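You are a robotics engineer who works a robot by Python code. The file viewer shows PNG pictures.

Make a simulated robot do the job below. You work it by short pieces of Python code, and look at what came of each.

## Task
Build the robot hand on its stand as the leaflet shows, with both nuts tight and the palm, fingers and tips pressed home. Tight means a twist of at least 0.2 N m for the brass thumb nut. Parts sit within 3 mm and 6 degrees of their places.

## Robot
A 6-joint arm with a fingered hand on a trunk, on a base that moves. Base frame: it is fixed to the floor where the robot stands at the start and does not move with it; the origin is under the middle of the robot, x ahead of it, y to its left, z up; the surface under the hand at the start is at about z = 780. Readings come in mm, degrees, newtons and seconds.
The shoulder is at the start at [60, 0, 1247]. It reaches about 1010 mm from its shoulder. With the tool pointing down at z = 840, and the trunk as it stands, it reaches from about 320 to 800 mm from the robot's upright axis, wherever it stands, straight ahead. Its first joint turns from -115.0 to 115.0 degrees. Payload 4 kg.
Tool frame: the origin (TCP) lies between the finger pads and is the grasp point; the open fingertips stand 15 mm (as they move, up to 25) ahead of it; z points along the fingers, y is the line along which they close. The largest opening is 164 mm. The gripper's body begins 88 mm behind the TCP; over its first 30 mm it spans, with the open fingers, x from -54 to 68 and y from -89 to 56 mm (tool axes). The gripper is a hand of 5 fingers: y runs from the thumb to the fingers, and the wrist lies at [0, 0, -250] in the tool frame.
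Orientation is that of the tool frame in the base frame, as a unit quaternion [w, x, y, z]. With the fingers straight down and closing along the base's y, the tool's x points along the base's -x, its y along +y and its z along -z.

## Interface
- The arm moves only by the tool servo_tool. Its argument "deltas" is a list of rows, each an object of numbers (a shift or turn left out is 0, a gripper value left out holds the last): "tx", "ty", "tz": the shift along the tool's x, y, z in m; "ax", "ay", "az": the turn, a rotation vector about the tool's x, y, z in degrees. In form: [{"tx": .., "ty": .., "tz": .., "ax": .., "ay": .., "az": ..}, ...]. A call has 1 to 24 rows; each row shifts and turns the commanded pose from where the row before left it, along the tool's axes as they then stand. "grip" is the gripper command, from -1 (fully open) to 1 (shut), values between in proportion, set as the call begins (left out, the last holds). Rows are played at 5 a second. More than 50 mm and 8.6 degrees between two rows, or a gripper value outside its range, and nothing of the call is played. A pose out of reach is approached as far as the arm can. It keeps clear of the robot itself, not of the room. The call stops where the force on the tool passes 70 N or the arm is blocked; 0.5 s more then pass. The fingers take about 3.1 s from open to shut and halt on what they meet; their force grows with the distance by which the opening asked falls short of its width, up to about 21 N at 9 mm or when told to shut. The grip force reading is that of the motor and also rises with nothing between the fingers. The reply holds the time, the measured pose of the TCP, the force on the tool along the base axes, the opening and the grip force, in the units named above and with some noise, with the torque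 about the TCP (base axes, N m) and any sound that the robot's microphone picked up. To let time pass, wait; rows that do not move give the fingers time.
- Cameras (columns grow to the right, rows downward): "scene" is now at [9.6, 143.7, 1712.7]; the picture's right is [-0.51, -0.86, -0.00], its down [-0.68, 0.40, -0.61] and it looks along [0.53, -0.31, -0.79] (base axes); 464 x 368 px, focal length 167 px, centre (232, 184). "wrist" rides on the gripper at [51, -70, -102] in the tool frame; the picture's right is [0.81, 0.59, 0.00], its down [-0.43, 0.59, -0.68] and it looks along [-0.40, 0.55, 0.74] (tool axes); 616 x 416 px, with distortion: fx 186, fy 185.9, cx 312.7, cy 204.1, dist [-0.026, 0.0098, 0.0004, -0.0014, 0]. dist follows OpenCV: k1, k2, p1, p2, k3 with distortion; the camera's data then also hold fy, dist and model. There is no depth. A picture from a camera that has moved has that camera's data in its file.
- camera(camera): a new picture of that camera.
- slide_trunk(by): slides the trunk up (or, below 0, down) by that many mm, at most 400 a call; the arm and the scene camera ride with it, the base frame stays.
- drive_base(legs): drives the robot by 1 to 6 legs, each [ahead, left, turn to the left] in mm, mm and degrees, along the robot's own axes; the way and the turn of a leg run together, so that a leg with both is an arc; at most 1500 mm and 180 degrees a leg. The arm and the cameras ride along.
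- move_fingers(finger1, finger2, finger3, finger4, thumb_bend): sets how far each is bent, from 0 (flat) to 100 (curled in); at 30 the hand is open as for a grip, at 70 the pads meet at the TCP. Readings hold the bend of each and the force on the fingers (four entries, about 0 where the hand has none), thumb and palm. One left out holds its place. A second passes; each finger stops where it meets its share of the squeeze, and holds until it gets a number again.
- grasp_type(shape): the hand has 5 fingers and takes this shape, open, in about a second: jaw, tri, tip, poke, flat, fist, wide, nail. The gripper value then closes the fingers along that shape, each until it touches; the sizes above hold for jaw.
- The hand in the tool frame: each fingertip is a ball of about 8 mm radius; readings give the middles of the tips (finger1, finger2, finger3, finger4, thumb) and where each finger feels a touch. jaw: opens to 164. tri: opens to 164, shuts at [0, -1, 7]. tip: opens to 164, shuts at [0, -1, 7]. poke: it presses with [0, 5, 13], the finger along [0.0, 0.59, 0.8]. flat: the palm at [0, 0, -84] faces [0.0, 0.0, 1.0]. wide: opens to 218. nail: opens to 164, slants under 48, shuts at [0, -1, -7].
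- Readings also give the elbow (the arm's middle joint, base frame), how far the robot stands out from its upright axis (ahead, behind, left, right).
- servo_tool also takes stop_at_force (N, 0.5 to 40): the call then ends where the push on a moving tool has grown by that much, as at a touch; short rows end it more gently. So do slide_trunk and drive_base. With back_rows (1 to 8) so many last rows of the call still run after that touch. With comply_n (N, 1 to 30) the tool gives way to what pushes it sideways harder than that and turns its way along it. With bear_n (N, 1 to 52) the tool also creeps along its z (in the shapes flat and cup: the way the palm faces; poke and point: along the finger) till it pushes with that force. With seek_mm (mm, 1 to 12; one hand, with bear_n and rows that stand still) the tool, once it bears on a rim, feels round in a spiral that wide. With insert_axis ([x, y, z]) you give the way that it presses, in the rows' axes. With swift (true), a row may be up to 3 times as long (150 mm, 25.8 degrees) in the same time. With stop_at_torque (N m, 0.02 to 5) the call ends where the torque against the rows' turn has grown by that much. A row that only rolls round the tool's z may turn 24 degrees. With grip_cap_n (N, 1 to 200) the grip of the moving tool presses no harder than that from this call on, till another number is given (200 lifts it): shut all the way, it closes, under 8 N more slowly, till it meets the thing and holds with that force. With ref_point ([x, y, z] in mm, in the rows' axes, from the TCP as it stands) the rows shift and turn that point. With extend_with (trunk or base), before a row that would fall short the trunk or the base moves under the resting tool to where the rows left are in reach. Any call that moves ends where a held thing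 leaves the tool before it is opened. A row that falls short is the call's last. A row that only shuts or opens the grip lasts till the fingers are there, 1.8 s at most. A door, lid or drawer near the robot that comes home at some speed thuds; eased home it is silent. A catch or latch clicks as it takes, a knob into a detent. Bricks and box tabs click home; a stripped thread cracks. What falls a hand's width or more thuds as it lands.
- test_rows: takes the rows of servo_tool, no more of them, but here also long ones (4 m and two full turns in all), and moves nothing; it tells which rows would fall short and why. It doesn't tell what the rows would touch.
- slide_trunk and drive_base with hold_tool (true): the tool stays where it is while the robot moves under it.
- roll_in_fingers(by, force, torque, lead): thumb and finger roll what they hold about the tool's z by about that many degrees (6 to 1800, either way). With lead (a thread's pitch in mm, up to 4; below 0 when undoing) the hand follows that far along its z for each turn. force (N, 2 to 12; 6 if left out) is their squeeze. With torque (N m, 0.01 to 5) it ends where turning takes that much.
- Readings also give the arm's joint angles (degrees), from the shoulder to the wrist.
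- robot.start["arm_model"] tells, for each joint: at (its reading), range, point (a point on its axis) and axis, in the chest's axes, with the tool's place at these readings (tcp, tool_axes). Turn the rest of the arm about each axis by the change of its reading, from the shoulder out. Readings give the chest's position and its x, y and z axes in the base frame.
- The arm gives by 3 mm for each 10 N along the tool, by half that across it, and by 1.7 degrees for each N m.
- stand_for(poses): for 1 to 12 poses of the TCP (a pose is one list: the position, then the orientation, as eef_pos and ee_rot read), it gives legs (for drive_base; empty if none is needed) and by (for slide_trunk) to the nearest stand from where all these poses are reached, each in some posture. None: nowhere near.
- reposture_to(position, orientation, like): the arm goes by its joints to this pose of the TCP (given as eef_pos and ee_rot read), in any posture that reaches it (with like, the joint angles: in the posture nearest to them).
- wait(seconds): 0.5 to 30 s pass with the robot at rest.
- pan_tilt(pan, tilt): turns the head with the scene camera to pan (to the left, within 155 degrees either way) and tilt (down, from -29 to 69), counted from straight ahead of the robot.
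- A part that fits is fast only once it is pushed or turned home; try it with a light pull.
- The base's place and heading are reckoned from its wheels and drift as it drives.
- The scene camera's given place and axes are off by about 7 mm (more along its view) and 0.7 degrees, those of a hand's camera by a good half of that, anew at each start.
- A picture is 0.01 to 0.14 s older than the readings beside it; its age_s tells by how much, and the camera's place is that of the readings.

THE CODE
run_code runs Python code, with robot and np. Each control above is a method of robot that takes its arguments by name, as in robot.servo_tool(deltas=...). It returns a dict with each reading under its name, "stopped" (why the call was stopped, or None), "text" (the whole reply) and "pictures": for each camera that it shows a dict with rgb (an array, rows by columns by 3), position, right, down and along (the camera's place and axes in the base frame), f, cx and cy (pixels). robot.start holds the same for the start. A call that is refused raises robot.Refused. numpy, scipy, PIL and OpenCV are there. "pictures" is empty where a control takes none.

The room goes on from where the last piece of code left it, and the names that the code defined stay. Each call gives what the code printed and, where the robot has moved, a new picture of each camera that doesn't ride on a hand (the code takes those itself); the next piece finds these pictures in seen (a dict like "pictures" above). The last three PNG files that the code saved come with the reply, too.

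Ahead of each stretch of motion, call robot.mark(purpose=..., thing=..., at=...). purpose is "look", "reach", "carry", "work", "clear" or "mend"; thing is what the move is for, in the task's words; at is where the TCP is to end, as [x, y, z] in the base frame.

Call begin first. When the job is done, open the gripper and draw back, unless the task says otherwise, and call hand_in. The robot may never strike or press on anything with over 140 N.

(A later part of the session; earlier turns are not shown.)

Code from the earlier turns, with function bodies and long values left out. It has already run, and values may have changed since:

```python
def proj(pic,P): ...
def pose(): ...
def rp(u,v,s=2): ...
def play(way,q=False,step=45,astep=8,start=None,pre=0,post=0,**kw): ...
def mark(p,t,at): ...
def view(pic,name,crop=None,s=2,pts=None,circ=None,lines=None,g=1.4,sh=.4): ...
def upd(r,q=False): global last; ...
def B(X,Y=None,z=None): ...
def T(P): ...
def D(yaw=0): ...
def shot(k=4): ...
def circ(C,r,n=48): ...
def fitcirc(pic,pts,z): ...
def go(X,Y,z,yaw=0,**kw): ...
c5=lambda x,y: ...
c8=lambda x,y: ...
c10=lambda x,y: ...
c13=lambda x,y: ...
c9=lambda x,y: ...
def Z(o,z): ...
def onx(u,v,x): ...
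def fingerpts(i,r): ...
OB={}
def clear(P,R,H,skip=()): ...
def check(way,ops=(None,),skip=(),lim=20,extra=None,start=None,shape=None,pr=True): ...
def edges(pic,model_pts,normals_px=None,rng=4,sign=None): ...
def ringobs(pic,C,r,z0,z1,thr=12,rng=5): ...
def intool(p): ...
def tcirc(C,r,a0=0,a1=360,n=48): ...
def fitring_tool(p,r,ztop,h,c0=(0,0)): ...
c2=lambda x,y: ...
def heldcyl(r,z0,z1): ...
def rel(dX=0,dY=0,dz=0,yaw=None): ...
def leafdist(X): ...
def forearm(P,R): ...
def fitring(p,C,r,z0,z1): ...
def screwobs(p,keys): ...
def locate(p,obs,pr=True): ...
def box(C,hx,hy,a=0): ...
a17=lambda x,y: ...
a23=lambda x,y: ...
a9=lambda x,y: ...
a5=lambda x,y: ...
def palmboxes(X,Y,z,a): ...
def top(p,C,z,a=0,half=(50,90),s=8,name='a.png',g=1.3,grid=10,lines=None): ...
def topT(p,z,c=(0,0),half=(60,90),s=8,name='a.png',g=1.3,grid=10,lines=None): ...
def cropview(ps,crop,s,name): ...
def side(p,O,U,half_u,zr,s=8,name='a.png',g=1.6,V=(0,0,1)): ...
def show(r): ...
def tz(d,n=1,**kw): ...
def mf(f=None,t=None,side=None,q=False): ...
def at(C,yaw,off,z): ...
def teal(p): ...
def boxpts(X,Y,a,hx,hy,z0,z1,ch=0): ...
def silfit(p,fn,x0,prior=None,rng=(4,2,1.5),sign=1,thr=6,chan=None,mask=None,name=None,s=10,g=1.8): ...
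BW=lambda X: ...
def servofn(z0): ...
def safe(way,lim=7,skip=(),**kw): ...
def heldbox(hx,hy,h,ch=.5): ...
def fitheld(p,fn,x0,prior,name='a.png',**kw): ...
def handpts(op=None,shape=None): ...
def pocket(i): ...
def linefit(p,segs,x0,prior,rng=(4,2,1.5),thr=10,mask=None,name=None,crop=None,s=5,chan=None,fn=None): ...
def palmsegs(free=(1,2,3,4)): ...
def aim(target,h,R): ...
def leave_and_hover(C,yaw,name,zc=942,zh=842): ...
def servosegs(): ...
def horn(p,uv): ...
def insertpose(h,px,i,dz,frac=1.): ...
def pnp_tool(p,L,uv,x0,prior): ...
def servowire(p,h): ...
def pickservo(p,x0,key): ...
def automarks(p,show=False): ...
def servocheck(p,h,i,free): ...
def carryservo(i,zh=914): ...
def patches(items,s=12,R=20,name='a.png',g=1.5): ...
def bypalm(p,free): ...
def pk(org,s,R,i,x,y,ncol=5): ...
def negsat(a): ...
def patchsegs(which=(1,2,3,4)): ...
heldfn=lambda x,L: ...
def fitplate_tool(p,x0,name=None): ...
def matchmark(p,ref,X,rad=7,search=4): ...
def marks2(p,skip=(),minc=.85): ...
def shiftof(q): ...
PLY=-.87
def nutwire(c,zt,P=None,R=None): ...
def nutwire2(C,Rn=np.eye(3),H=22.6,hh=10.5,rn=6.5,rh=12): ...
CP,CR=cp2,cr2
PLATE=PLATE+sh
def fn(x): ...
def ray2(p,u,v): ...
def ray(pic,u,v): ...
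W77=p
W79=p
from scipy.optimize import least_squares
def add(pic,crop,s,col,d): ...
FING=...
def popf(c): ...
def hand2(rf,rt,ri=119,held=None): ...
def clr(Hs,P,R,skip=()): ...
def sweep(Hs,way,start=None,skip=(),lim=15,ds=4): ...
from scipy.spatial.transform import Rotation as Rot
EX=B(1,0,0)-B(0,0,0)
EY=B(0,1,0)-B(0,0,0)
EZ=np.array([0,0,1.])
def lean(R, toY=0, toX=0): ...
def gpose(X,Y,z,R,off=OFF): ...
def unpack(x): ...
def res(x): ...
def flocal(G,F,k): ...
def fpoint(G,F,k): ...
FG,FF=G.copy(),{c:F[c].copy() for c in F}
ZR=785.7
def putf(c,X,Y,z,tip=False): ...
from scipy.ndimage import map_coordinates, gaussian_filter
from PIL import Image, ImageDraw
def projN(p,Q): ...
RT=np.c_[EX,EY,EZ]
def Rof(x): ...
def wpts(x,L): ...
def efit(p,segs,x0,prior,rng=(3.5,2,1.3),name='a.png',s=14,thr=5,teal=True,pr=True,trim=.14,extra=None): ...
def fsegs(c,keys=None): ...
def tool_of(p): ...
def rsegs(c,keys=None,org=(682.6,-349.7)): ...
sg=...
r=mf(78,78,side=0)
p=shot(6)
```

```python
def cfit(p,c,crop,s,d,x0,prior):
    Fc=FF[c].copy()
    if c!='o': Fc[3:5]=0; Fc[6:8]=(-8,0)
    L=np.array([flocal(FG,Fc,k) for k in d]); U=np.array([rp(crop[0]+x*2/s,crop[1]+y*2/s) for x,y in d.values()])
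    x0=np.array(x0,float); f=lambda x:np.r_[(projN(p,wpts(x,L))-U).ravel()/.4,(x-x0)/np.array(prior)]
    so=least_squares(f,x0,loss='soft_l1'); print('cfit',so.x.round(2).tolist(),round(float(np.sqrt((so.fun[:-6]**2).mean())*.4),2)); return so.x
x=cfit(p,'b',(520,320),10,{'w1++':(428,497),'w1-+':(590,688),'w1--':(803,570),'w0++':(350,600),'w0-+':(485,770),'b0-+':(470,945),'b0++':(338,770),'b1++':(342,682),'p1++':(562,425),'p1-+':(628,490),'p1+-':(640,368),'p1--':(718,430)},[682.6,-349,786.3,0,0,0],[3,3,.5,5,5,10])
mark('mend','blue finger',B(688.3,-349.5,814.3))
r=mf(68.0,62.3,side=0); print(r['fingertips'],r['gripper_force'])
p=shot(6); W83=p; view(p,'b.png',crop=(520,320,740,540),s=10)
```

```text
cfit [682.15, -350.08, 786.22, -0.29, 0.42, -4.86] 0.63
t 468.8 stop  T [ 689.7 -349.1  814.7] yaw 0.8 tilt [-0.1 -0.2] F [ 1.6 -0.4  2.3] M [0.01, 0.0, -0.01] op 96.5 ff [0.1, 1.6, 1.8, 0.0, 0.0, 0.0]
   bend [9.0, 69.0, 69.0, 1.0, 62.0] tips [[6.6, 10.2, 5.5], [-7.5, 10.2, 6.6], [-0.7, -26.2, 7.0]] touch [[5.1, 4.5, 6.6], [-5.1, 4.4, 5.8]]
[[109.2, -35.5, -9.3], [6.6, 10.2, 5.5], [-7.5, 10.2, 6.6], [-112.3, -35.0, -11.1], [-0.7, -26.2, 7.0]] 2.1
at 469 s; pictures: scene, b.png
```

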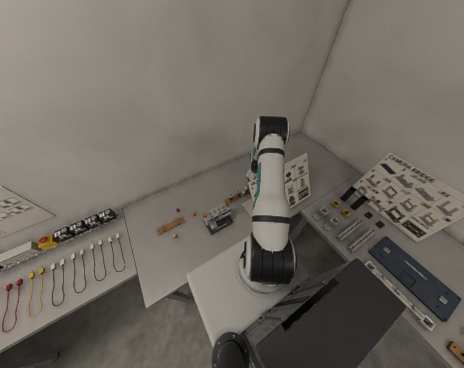

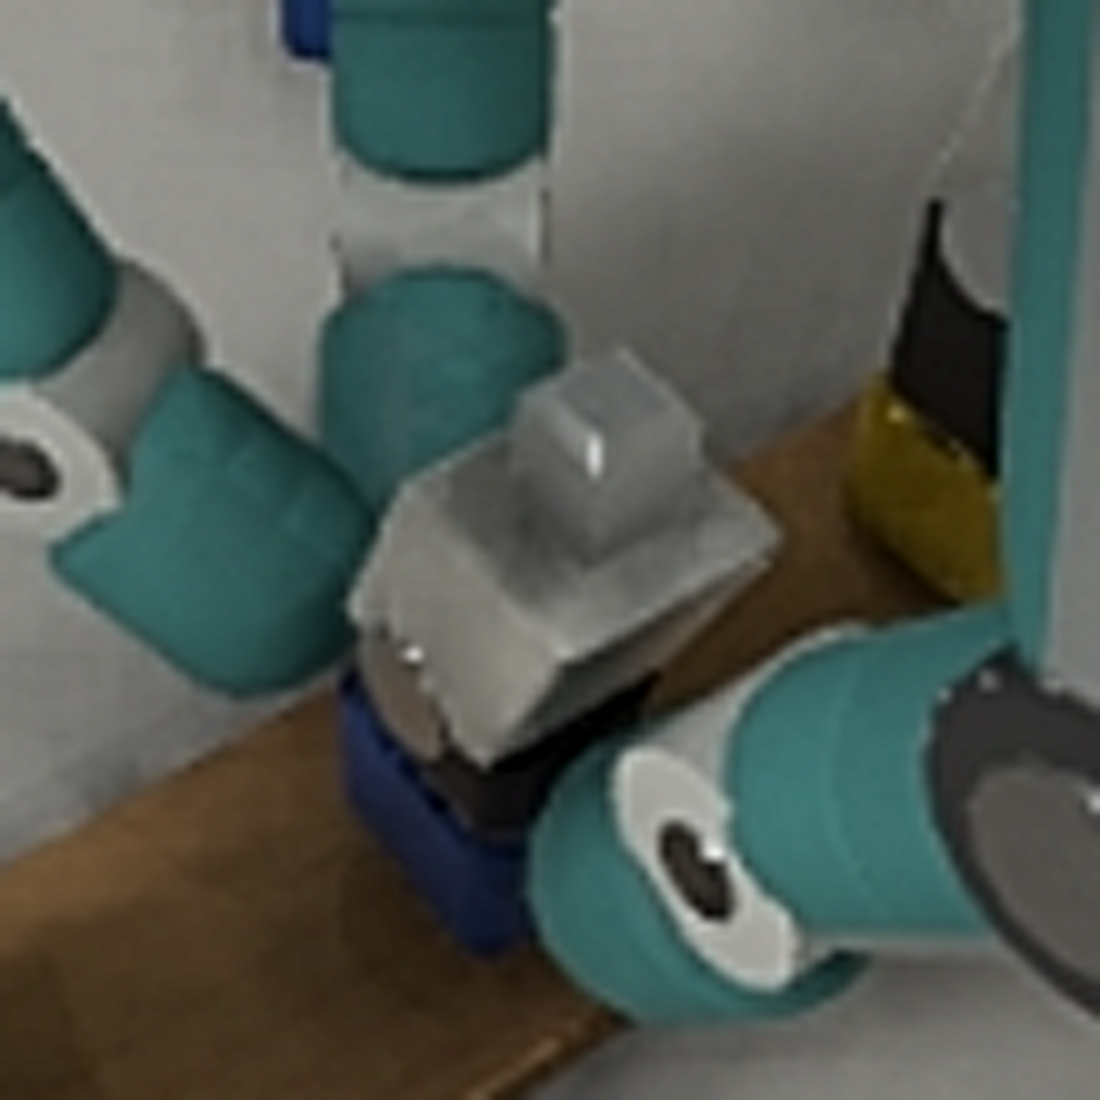

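```python
mark('reach','blue finger',B(688.3,-349.5,814.3))
r=mf(71.5,69,side=0); print(r['fingertips'],r['gripper_force'])
p=shot(6); W84=p; view(p,'b.png',crop=(520,320,740,540),s=10)
```

```text
t 470.1 stop  T [ 687.3 -349.3  817. ] yaw 0.7 tilt [-0.3 -0.2] F [-1.4  0.4  6.6] M [-0.04, 0.01, 0.0] op 97.5 ff [0.1, 6.4, 5.8, 0.0, 10.8, 0.1]
   bend [9.0, 66.0, 66.0, 1.0, 69.0] tips [[6.5, 12.4, 8.9], [-6.8, 12.6, 9.1], [-0.3, -19.9, 11.3]] touch [[5.9, 6.9, 8.5], [-4.3, 6.8, 9.0], [-0.4, -13.7, 11.4]]
[[109.2, -35.5, -9.3], [6.5, 12.4, 8.9], [-6.8, 12.6, 9.1], [-112.3, -35.0, -11.1], [-0.3, -19.9, 11.3]] 11.4
at 470 s; pictures: scene, b.png
```

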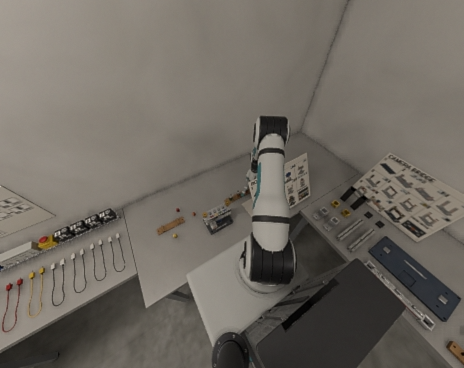

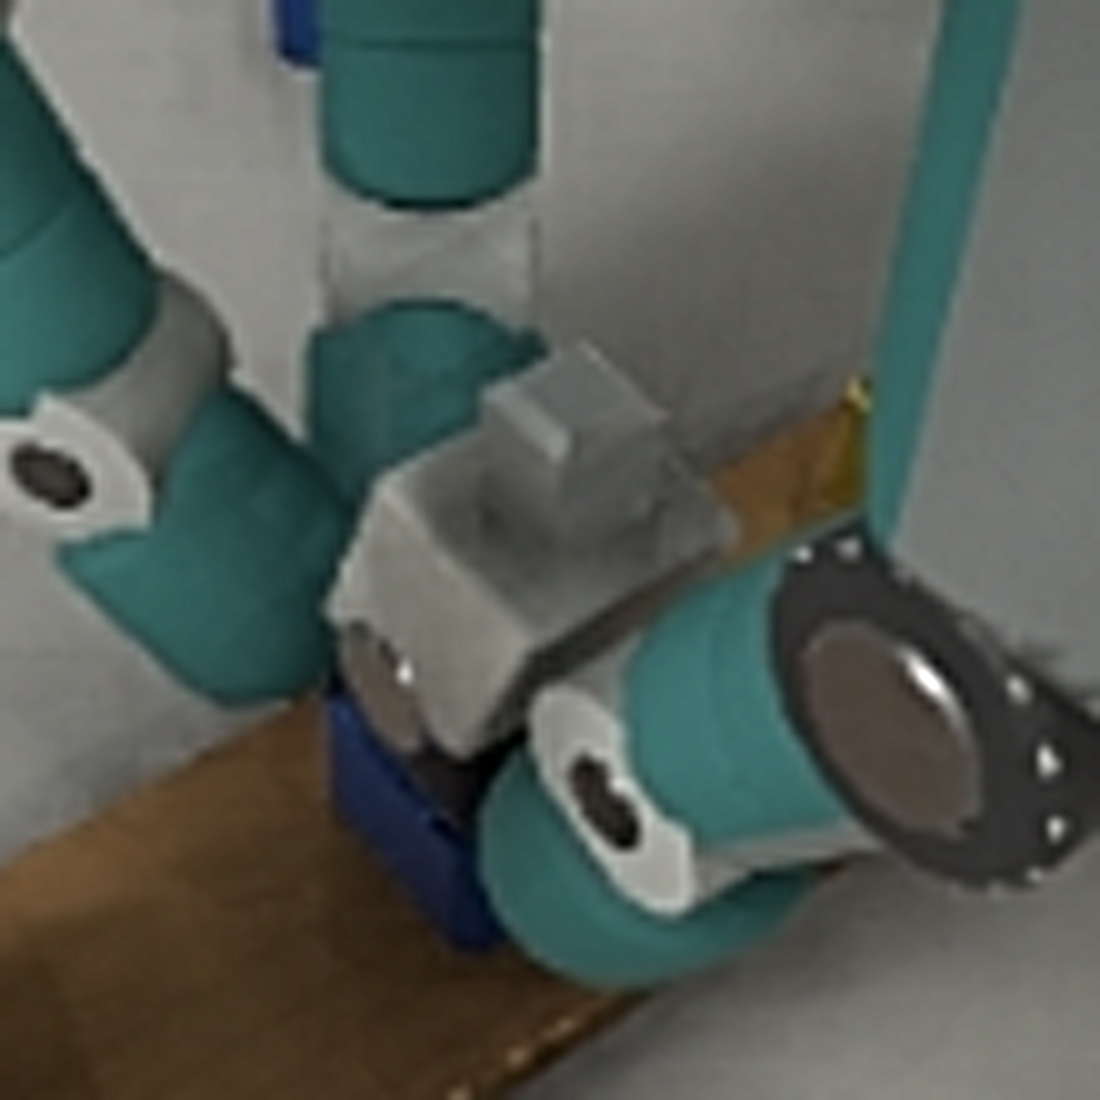

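```python
mark('carry','blue finger',B(595,-68,938))
P,R=pose()
r=play([(P+18*EZ,R,6),(P+68*EZ,R,25)])
print(r['fingertips'],r['gripper_force'],[l for l in r['text'].split('\n') if 'touch' in l])
p=shot(6); W85=p; view(p,'b.png',crop=(520,320,740,540),s=10); view(p,'c.png')
```

```text
t 471.6 stop  T [ 687.5 -350.2  880.9] yaw 0.6 tilt [-0.  -0.3] F [ 0.6 -0.4 -0.2] M [0.01, 0.02, 0.03] op 97.9 ff [0.1, 6.0, 5.8, 0.0, 9.8, 0.1]
[[109.2, -35.5, -9.3], [7.2, 13.5, 10.4], [-6.8, 13.2, 9.8], [-112.3, -35.0, -11.1], [0.2, -16.6, 10.6]] 10.1 ['touch: [-, [5.4, 10.4, 10.0], [-5.3, 9.6, 9.4], -, [0.7, -12.0, 9.6]]']
at 472 s; pictures: scene, b.png, c.png
```

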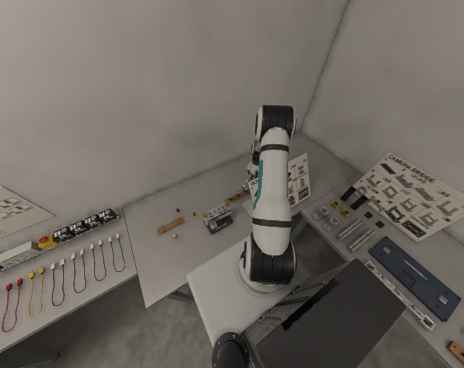

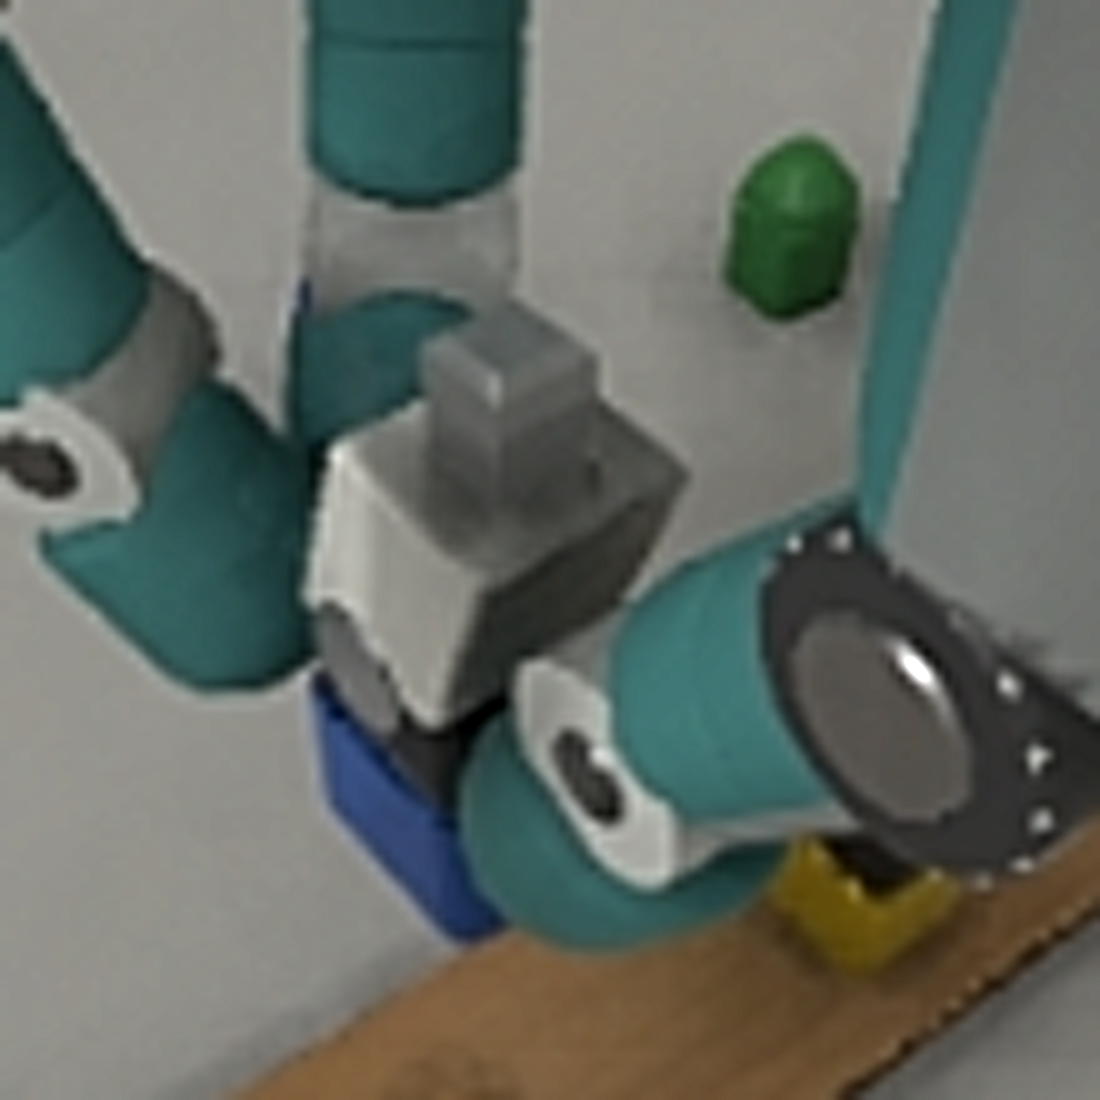

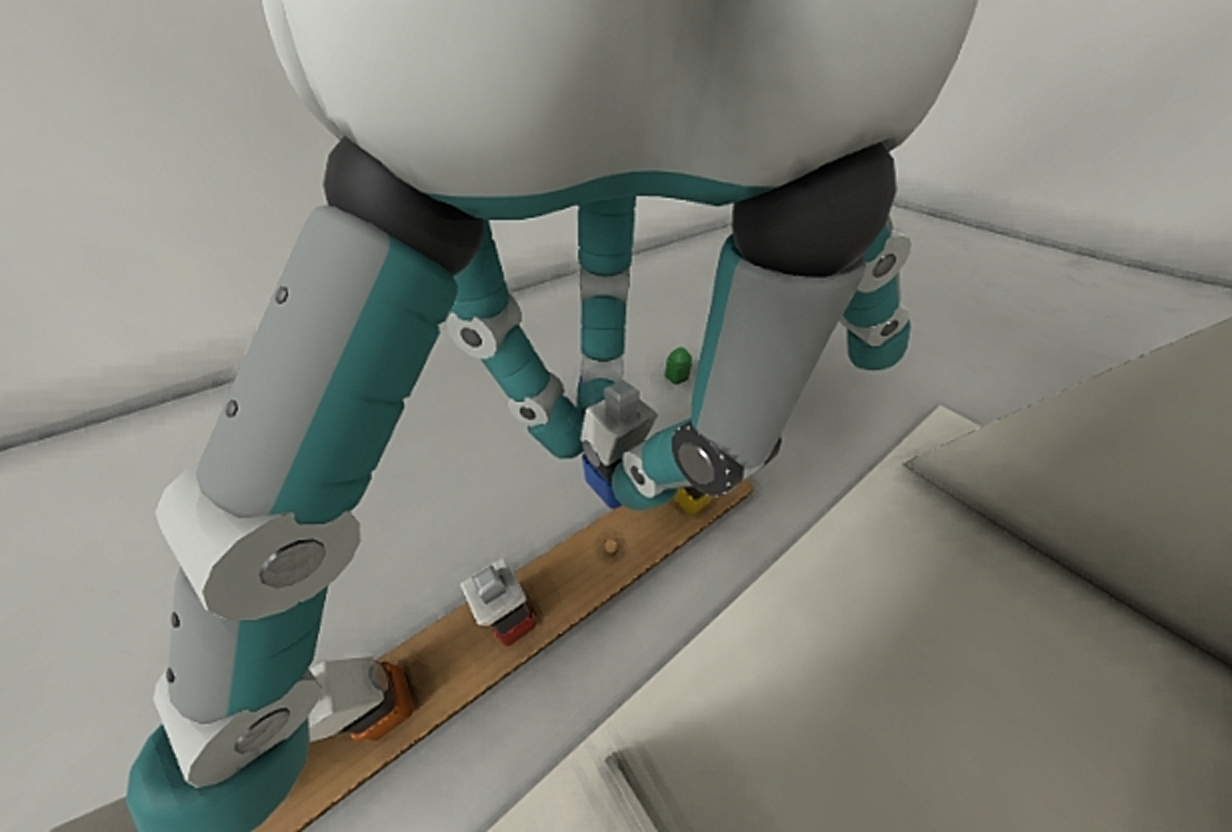

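```python
def intoolpose(p,x):
    P,R=p['tcp']; return R.T@(B(*x[:3])-P), R.T@Rof(x)
def showheld(p,x):
    o,Rr=intoolpose(p,x); e=Rot.from_matrix(RT.T@D(0)@Rr).as_euler('zyx',degrees=True)
    print('held: origin in tool',o.round(2),'yaw,pitch(+back),roll',e.round(1)); return o,Rr
t=T(p['tcp'][0])
x=cfit(p,'b',(520,320),10,{'w1++':(340,447),'w1-+':(485,578),'w1--':(692,472),'w0++':(303,598),'w0-+':(432,730),'b0-+':(465,942),'b0++':(328,800),'b1++':(310,682),'p1++':(428,350),'p1-+':(495,392),'p1+-':(512,300),'p1--':(595,358)},[t[0]-4,t[1],t[2]-31.5,0,0,5],[3,3,.7,5,5,10])
showheld(p,x)
KH=['b0++ b0-+','b0++ b1++','k0++ k0-+','w0++ w1++','w0-+ w1-+','w1-+ w1--','w1+- w1--','w1++ w1-+']
x=efit(p,fsegs('b',KH),x,[2,2,.5,4,3,4],rng=(2,1.3))
showheld(p,x)
```

```text
cfit [682.85, -350.7, 849.03, 0.84, 0.01, 5.95] 0.49
held: origin in tool [-0.3 -4.6 31.9] yaw,pitch(+back),roll [0.2 5.9 0.3]
fit [682.19, -350.13, 849.52, 1.06, 0.31, 6.34] n 68 rms 0.37
held: origin in tool [ 0.2 -5.3 31.4] yaw,pitch(+back),roll [0.5 6.3 0.6]
at 472 s; pictures: a.png
```

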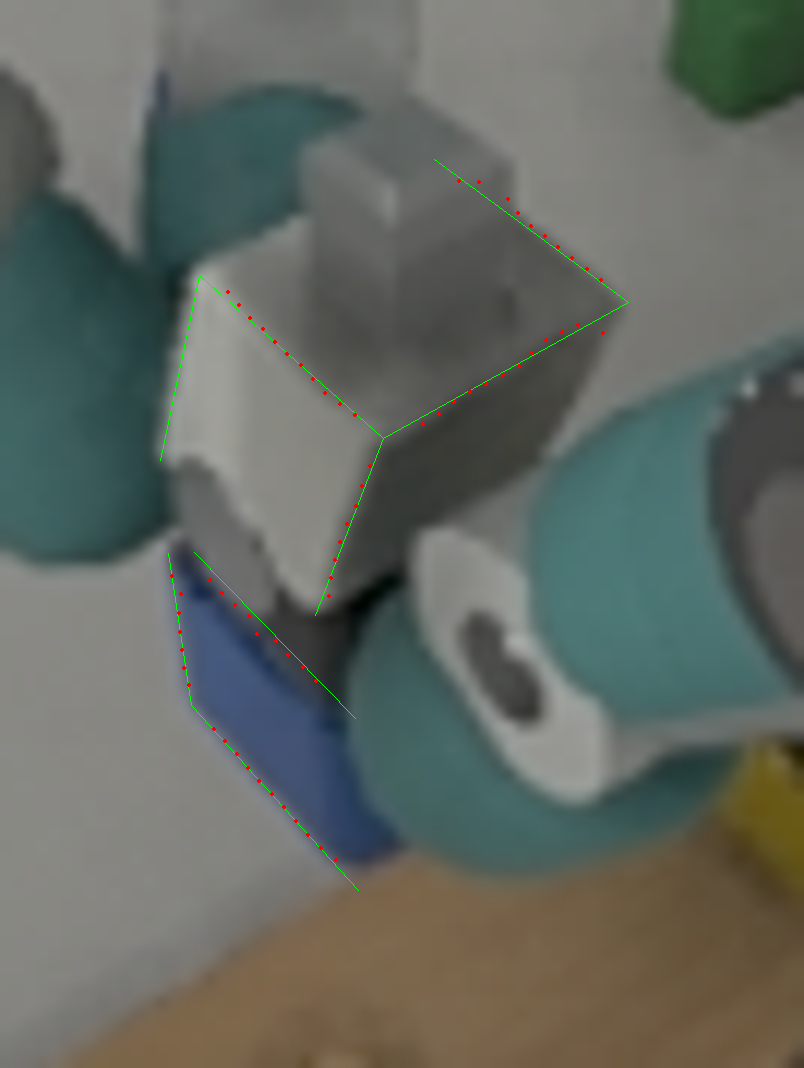

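```python
def heldS(c,o,Rr):
    f=FING[c]; L=[(sx*5.5,sy*3.5,z,5) for sx in (-1,1) for sy in (-1,1) for z in (5,11.5)]
    L+=[(f['tx']*t,f['ty']*t,f['hp']+(f['ht']-f['hp'])*t,9) for t in (0,.33,.66,1)]
    return np.array([list(o+Rr@np.array(l[:3]))+[l[3],7] for l in L])
def place(o,Rr,X,Y,z,yaw=PLY):
    Rw=Rof([0,0,0,yaw,0,0]); R=Rw@Rr.T; return B(X,Y,z)-R@o,R
def pegxy(ly,PL=None,a=None):
    PL=PLATE if PL is None else PL; a=np.radians(PLY if a is None else a); return np.array([PL[0]-np.sin(a)*ly,PL[1]+np.cos(a)*ly])
LY={'r':37.5,'y':12.5,'g':-12.5,'b':-37.5}
o,Rr=intoolpose(p,[682.5,-350.4,849.2,0.9,0.1,6.1]); o=np.array([-0.3,-4.4,32.2])
popf('b'); OB.pop('pegs',None); OB.pop('studL',None); OB.pop('studR',None)
for c in LY: q=pegxy(LY[c]); OB['peg'+c]=(q[0],q[1],909,919.4,4.5,4.5,PLY)
q=pegxy(LY['b'])
Ph,Rh=place(o,Rr,q[0],q[1],925)
way=[(B(712,-290,892),D(0)),(B(690,-125,975),D(0)),(Ph+22*EZ+15*EX+4*EY,Rh,30),(Ph,Rh,10)]
Hh=hand2(15,17,116,heldS('b',o,Rr))
print(T(Ph),sweep(Hh,way,lim=25))
print(sweep(Hh,[(Ph-15.6*EZ,Rh)],start=(Ph,Rh),lim=12))
for w in way: print(forearm(*w[:2]))
```

```text
[591.  -67.4 957.5] {'pegb/held': 5.6, 'nutR/held': 8.1, 'nutR/f3': 10.2, 'nutR/th': 13.9, 'pegg/held': 15.1, 'palm/held': 15.7, 'Fr/held': 15.9, 'nutR/f2': 22.1, 'leaflet/cam': 22.1, 'pegb/th': 22.7, 'Fr/th': 23.1}
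{'pegb/held': -4.0, 'nutR/f3': -0.4, 'palm/held': 0.1, 'nutR/held': 7.7, 'pegb/th': 8.9, 'nutR/th': 9.1, 'pegb/f3': 11.1, 'pegb/f2': 11.2}
(89, [29.0, 49.0, 0.0, 96.0, 0.0, 35.0, -29.0], 0.0)
(157, [13.0, 30.0, 0.0, 115.0, 0.0, 35.0, -13.0], 0.0)
(169, [7.0, 17.0, 0.0, 137.0, 1.0, 20.0, -6.0], 0.0)
(151, [8.0, 19.0, 0.0, 139.0, 1.0, 16.0, -8.0], 0.0)
at 472 s; pictures: none, as the robot has not moved
```

```python
r=play(way,post=1)
print(r['fingertips'],[l for l in r['text'].split('\n') if 'touch' in l])
p=shot(6); W86=p; view(p,'b.png',crop=(420,340,740,640),s=7)
xp=linefit(p,patchsegs((2,3)),[PLATE[0],PLATE[1],PLATE[2],PLY],[2,2,1,.5],chan=negsat,thr=5,name='c.png',crop=(380,440,680,680),s=7); print(xp)
P,R=p['tcp']; t=T(P+R@o); e=Rot.from_matrix(RT.T@R@Rr).as_euler('zyx',degrees=True)
x=efit(p,fsegs('b',KH),[*t,e[0],e[2],e[1]],[1,1,.4,4,3,4],rng=(2,1.3))
showheld(p,x)
```

```text
t 475.3 stop  T [591.7 -67.7 957.4] yaw -1.2 tilt [ 6.  -0.4] F [ 0.3 -0.1 -0.3] M [0.02, 0.01, 0.0] op 97.9 ff [0.0, 6.0, 5.8, 0.0, 9.8, 0.0]
[[109.2, -35.5, -9.3], [7.2, 13.5, 10.4], [-6.8, 13.2, 9.8], [-112.3, -35.0, -11.1], [0.2, -16.6, 10.6]] ['touch: [-, [5.9, 9.2, 10.3], [-4.8, 8.9, 10.1], -, [0.2, -12.2, 10.7]]']
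(array([590.4, -32.1, 907. ,  -0.8]), (88, 0.36))
fit [590.47, -67.55, 925.21, -1.4, 1.16, 0.11] n 69 rms 0.42
held: origin in tool [ 0.2 -4.7 31.9] yaw,pitch(+back),roll [-0.4  6.2  1.4]
at 475 s; pictures: scene, b.png, c.png, a.png
```

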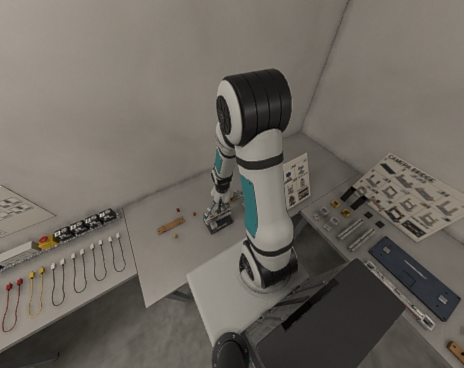

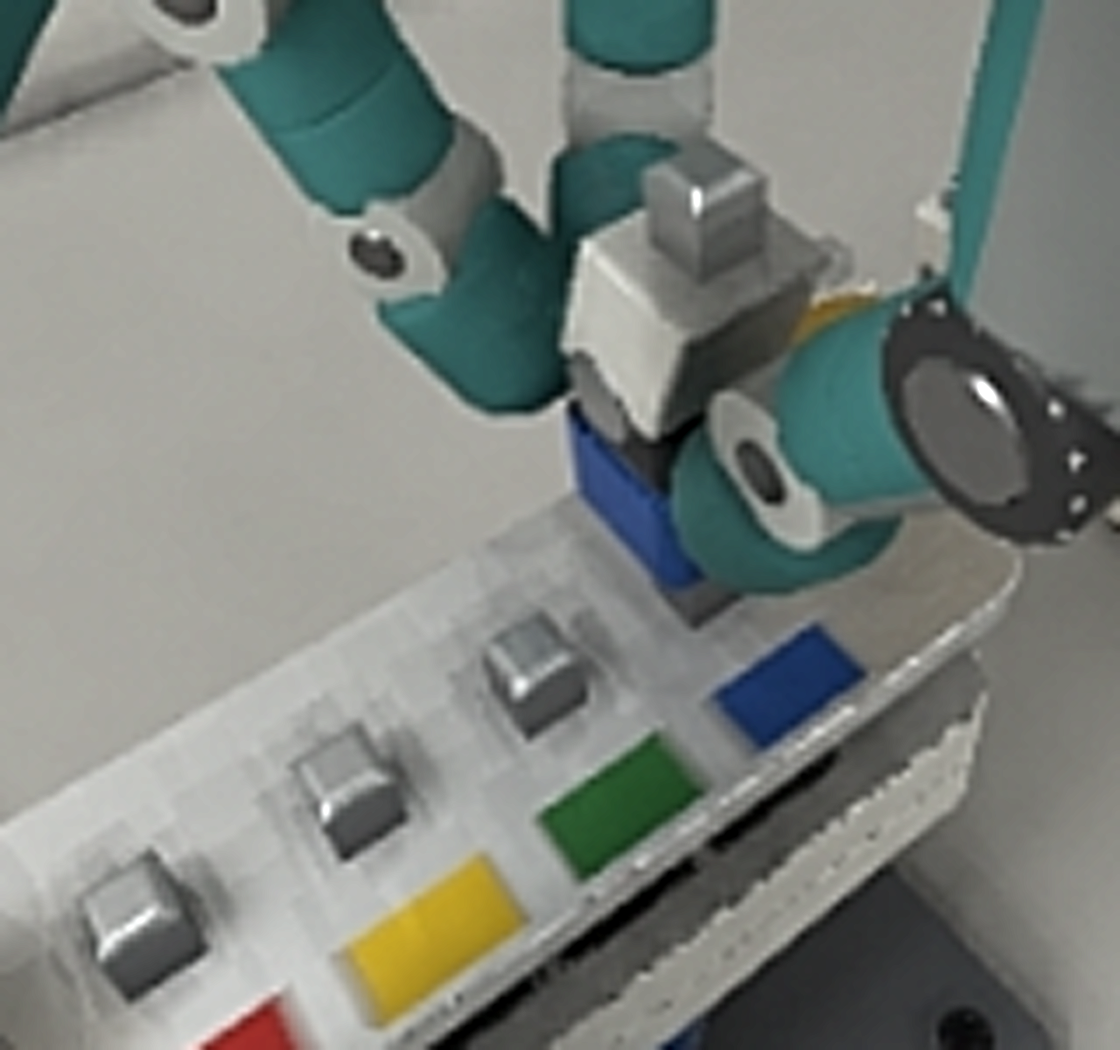

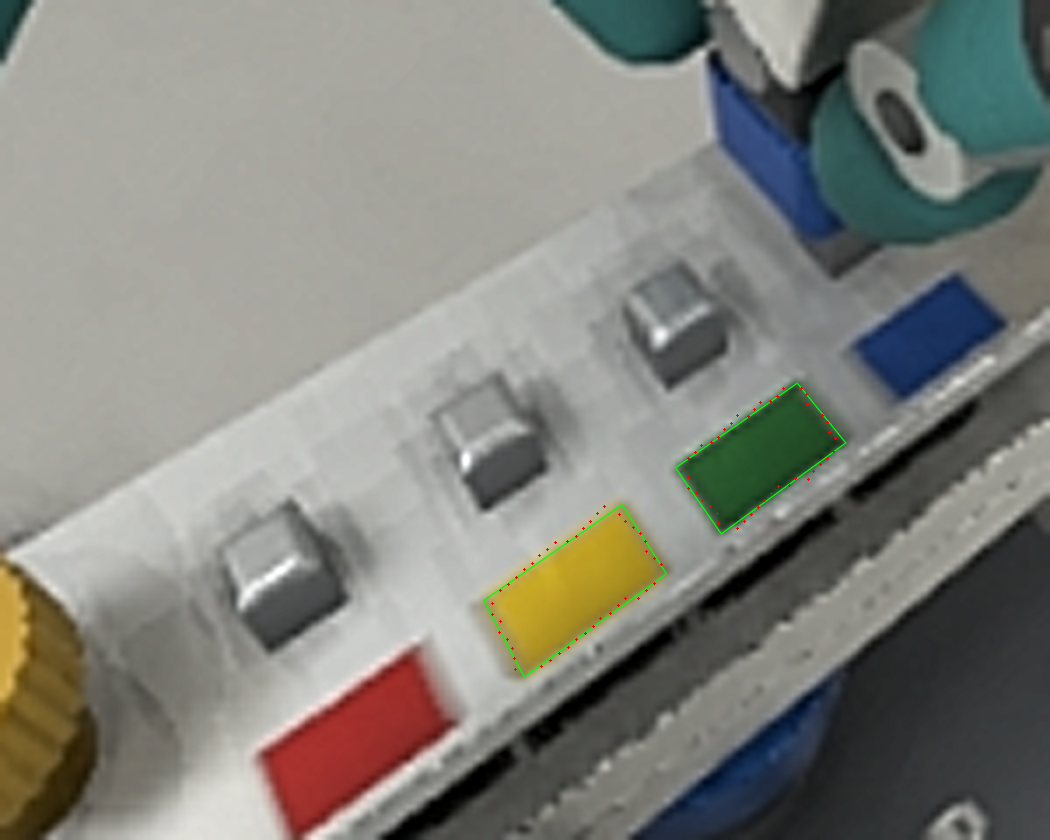

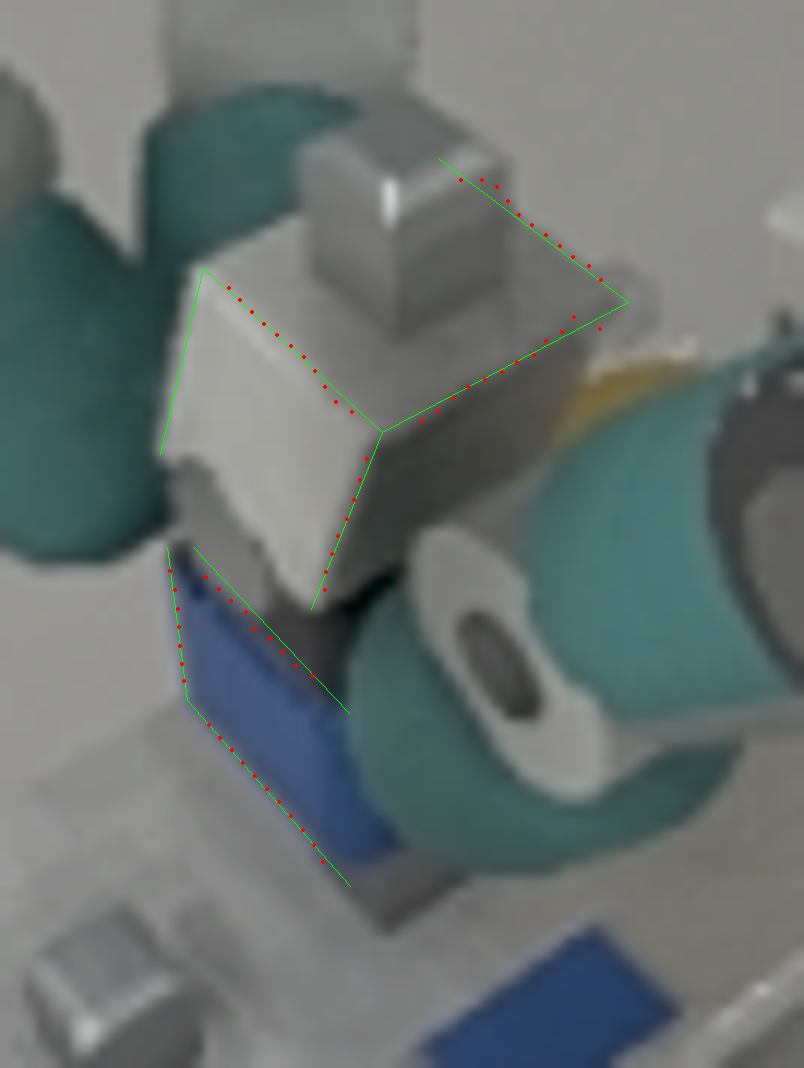

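```python
view(W79,'a.png',crop=(620,470,940,710),s=7)
view(W77,'b.png',crop=(380,440,620,620),s=9)
```

```text
at 475 s; pictures: a.png, b.png
```

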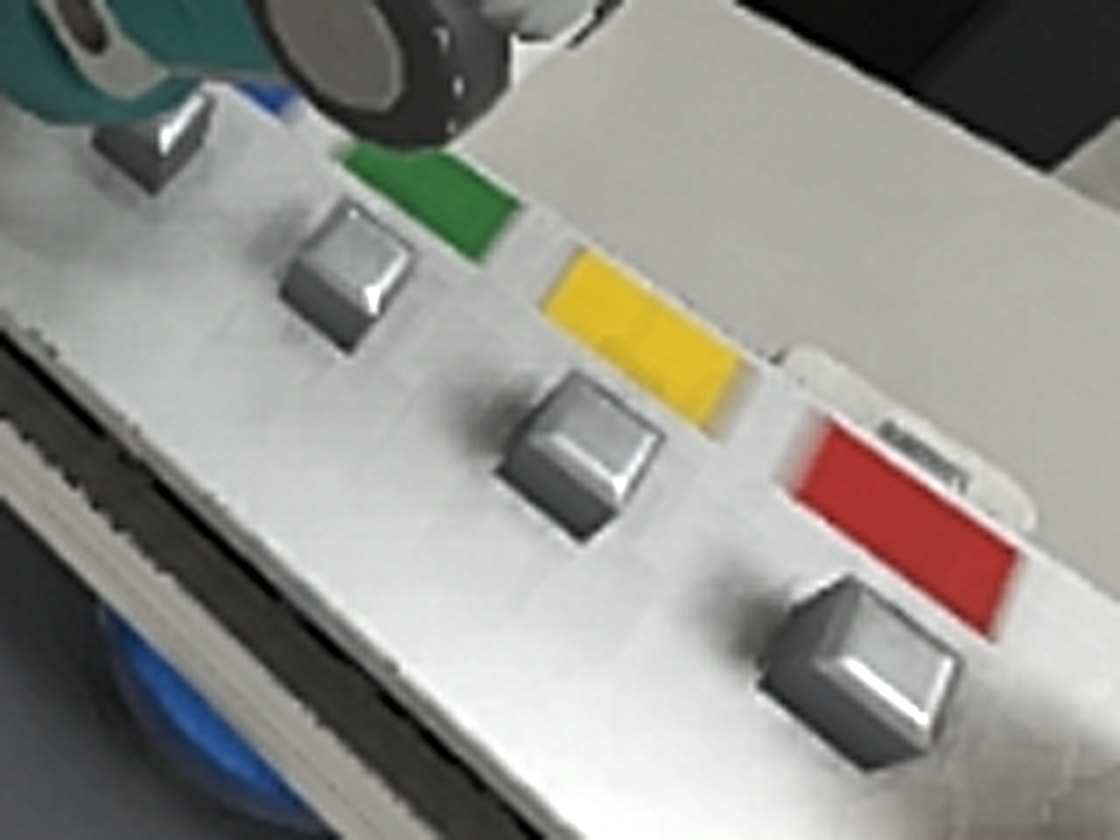

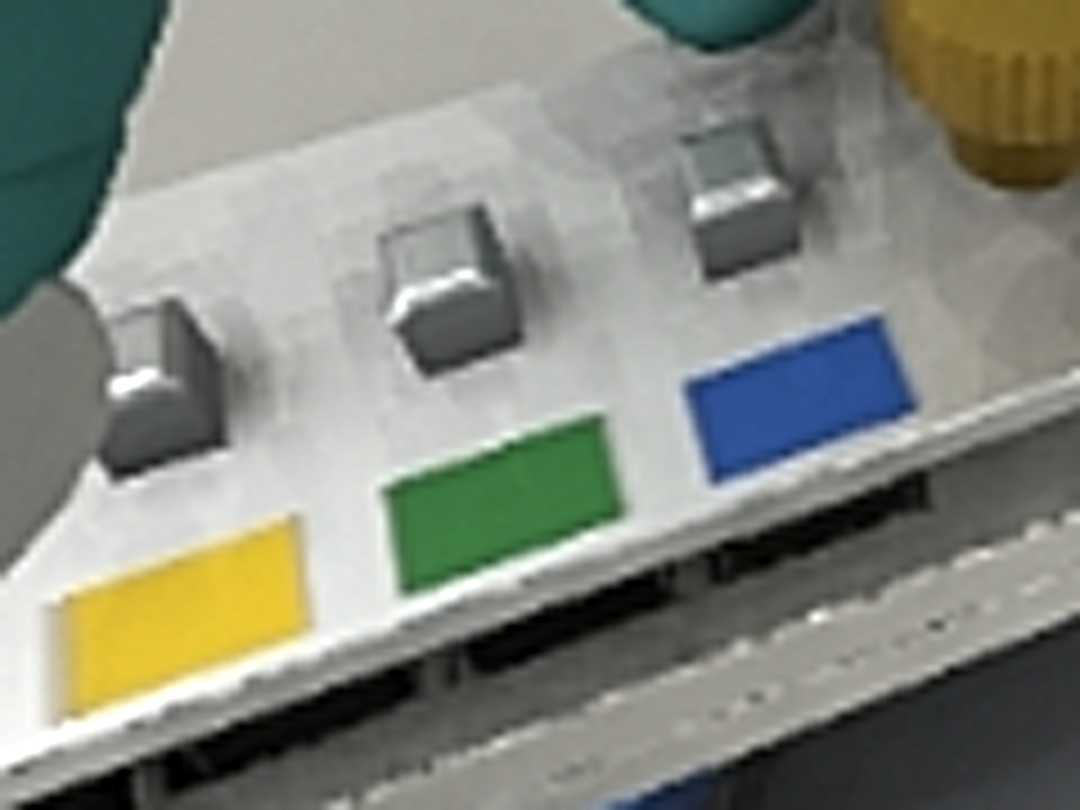

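```python
PO=[]
def addp(n,crop,s,d):
    for k,(x,y) in d.items(): PO.append((n,k,np.array(rp(crop[0]+x*2/s,crop[1]+y*2/s))))
addp('W86',(420,340),7,{'r-+':(130,1001),'y-+':(344,861),'g-+':(530,738),'b-+':(694,627),'r--':(208,948),'y--':(409,817),'g--':(589,700)})
addp('W74',(380,340),7,{'g-+':(327,622),'g--':(402,604),'b-+':(543,570),'b--':(612,552)})
addp('W73',(380,440),8,{'g-+':(388,363),'g--':(471,342),'b-+':(619,305),'b--':(698,285),'y--':(233,404),'y-+':(140,425)})
addp('W77',(380,440),9,{'y-+':(113,482),'y--':(231,446),'g-+':(426,378),'g--':(524,344),'b-+':(709,282),'b--':(802,250)})
addp('W79',(620,470),7,{'b++':(154,195),'b+-':(93,147),'g++':(349,355),'g+-':(279,297),'y++':(584,544),'y+-':(495,471),'r++':(868,774),'r+-':(754,682)})
pn=['W86','W74','W73','W77','W79']; IDX={'r':1.5,'y':.5,'g':-.5,'b':-1.5}
def pres(x):
    X,Y,z,a,pitch,g=x[:6]; out=[]
    for n,k,uv in PO:
        S_=x[6+3*pn.index(n):9+3*pn.index(n)]
        L=[(1 if k[1]=='+' else -1)*g,IDX[k[0]]*pitch+(1 if k[2]=='+' else -1)*g,0]
        out+=list((projN(globals()[n],wpts([X+S_[0],Y+S_[1],z+S_[2],a,0,0],L))[0]-uv)/.3)
    return np.r_[out,x[6:]/.8]
so=least_squares(pres,[590.6,-31,909,-.9,25,4.5]+[0]*15); print(so.x[:6].round(2),np.sqrt((so.fun[:-15]**2).mean())*.3)
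for i,n in enumerate(pn): print(n,so.x[6+3*i:9+3*i].round(2))
```

```text
[590.6 -31.2 908.6  -0.9  25.1   4.4] 0.2176907732995824
W86 [-1.  -0.9  0.3]
W74 [ 1.2  0.2 -0.1]
W73 [-0.2 -0.4 -0.3]
W77 [-0.3  1.1  0.3]
W79 [ 0.3 -0.  -0.3]
at 475 s; pictures: none, as the robot has not moved
```

```python
PLATE=np.array([590.6,-31.2,908.6]); PLY=-0.9; LY={c:IDX[c]*25.1 for c in IDX}
P,R=pose(); d=-1.6*EX-1.9*EY
r=play([(P+d-3*EZ,R,3),(P+d-20*EZ,R,2)],stop_at_force=4)
p=shot(6); W87=p; view(p,'b.png',crop=(420,340,740,640),s=7)
P,R=p['tcp']; print('origin',T(P+R@o))
```

```text
t 478.3 stop stopped in row 11: the force on the tool changed by as much as was ask T [590.9 -66.6 940.2] yaw -1.2 tilt [ 6.1 -0.4] F [ 0.9 -1.3  0.9] M [-0.04, -0.04, -0.01] op 98.0 ff [0.0, 6.5, 6.3, 0.0, 9.7, 0.0]
  >> ['heard: snap']
origin [590.  -67.1 907.7]
at 478 s; pictures: scene, b.png
```

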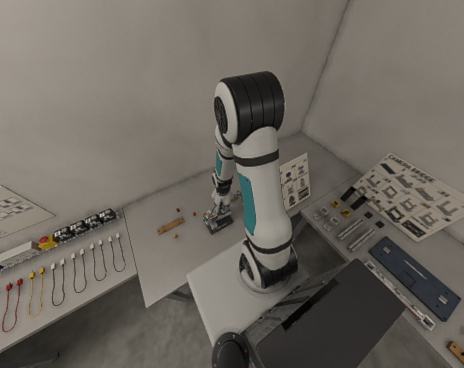

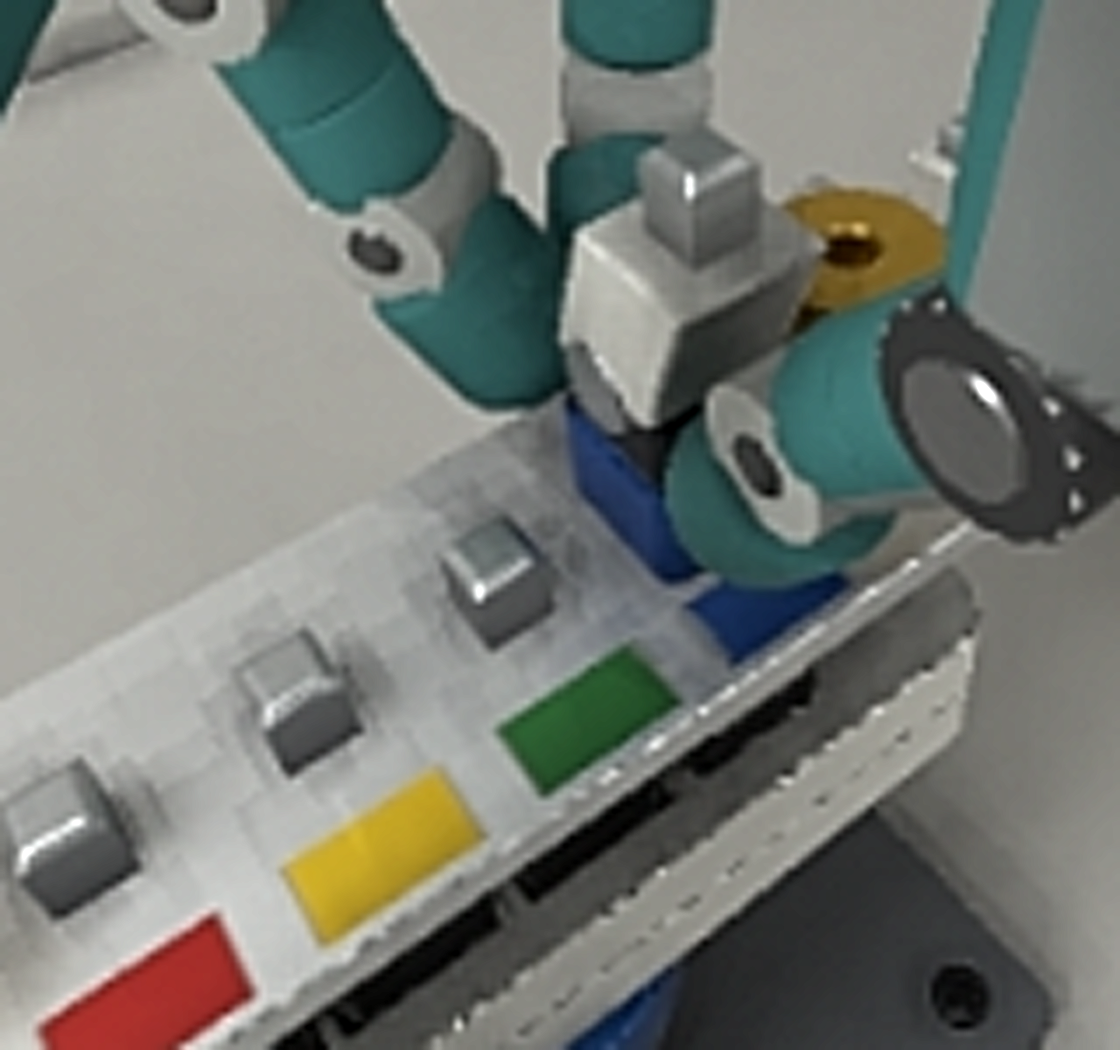

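```python
mark('clear','blue finger',B(591,-67,990))
r=mf(63.5,56,side=0); print(r['fingertips'])
q=pegxy(LY['b']); putf('b',q[0],q[1],PLATE[2]); OB.pop('pegb')
for nm in ('nutL','nutR'):
    X,Y=OB[nm][:2]; OB[nm]=(X,Y,909,935,11.2,4.7,0)
    for j,a in enumerate((45,90,135)): OB[nm+str(j)]=(X,Y,909,935,11.2,4.7,a)
f=FING['g']
for h in (27,30):
  for ro in (-6,-9,-12):
    Pg,Rg=gpose(f['X'],f['Y'],ZR+h,lean(D(0),ro))
    for ri in (116,98):
        print(h,ro,ri,sweep(hand2(22,36,ri),[(Pg,Rg)],start=(Pg+(70*EZ-8*EX if ri>110 else EZ),Rg),lim=16,skip=('Fg',)))
q=pegxy(LY['g'])
for ro in (-9,-12):
    Pg,Rg=gpose(q[0],q[1],PLATE[2]+29,lean(D(0),ro))
    print(sweep(hand2(22,36,116),[(Pg,Rg)],start=(Pg+50*EZ,Rg),lim=16),sweep(hand2(12,20,98),[(Pg,Rg)],start=(Pg+50*EZ,Rg),lim=16),forearm(Pg+16*EZ,Rg))
p=shot(6); W88=p; view(p,'b.png')
```

```text
t 479.5 stop  T [590.4 -66.3 939.8] yaw -1.2 tilt [ 6.  -0.4] F [ 0.   0.2 -0.1] M [0.0, -0.01, -0.01] op 95.9 ff [0.0, 0.0, 0.0, 0.0, 0.0, 0.0]
   bend [9.0, 62.0, 61.0, 1.0, 58.0] tips [[12.9, 18.7, 10.5], [-13.2, 18.5, 10.0], [0.5, -33.5, 6.5]] touch []
[[109.2, -35.5, -9.3], [12.9, 18.7, 10.5], [-13.2, 18.5, 10.0], [-112.3, -35.0, -11.1], [0.5, -33.5, 6.5]]
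27 -6 116 {'Fr/f4': 3.5, 'nutR/cam': 5.7}
27 -6 98 {'nutR/cam': 5.7, 'Fo/f4': 12.2, 'Fr/f4': 12.8}
27 -9 116 {'Fr/f4': 2.8, 'nutR/cam': 11.5}
27 -9 98 {'nutR/cam': 11.5, 'Fo/f4': 11.6, 'Fr/f4': 12.4, 'rack/f4': 12.7}
27 -12 116 {'Fr/f4': 2.6}
27 -12 98 {'rack/f4': 8.8, 'Fo/f4': 11.0, 'Fr/f4': 12.5}
30 -6 116 {'Fr/f4': 3.5, 'nutR/cam': 6.6}
30 -6 98 {'nutR/cam': 6.6, 'Fr/f4': 12.4, 'Fo/f4': 13.9}
30 -9 116 {'Fr/f4': 2.7, 'nutR/cam': 12.4}
30 -9 98 {'Fr/f4': 12.2, 'nutR/cam': 12.4, 'Fo/f4': 13.1, 'rack/f4': 15.3}
30 -12 116 {'Fr/f4': 2.4}
30 -12 98 {'rack/f4': 11.2, 'Fr/f4': 12.1, 'Fo/f4': 12.3}
{'Fb/f3': 6.7, 'Fb/th': 12.9} {'Fb/f3': 2.6, 'Fb/th': 5.3, 'pegg/f3': 11.3, 'pegg/th': 12.0, 'pegg/f2': 13.0, 'Fb/f2': 15.9} (139, [10.0, 23.0, 0.0, 133.0, 19.0, 28.0, -28.0], 0.0)
{'Fb/f3': 6.8, 'Fb/th': 12.9} {'Fb/f3': 2.5, 'Fb/th': 4.5, 'pegg/f3': 11.0, 'pegg/th': 12.0, 'pegg/f2': 13.3, 'Fb/f2': 15.9} (128, [12.0, 23.0, 0.0, 132.0, 25.0, 29.0, -34.0], 0.0)
at 479 s; pictures: scene, b.png
```

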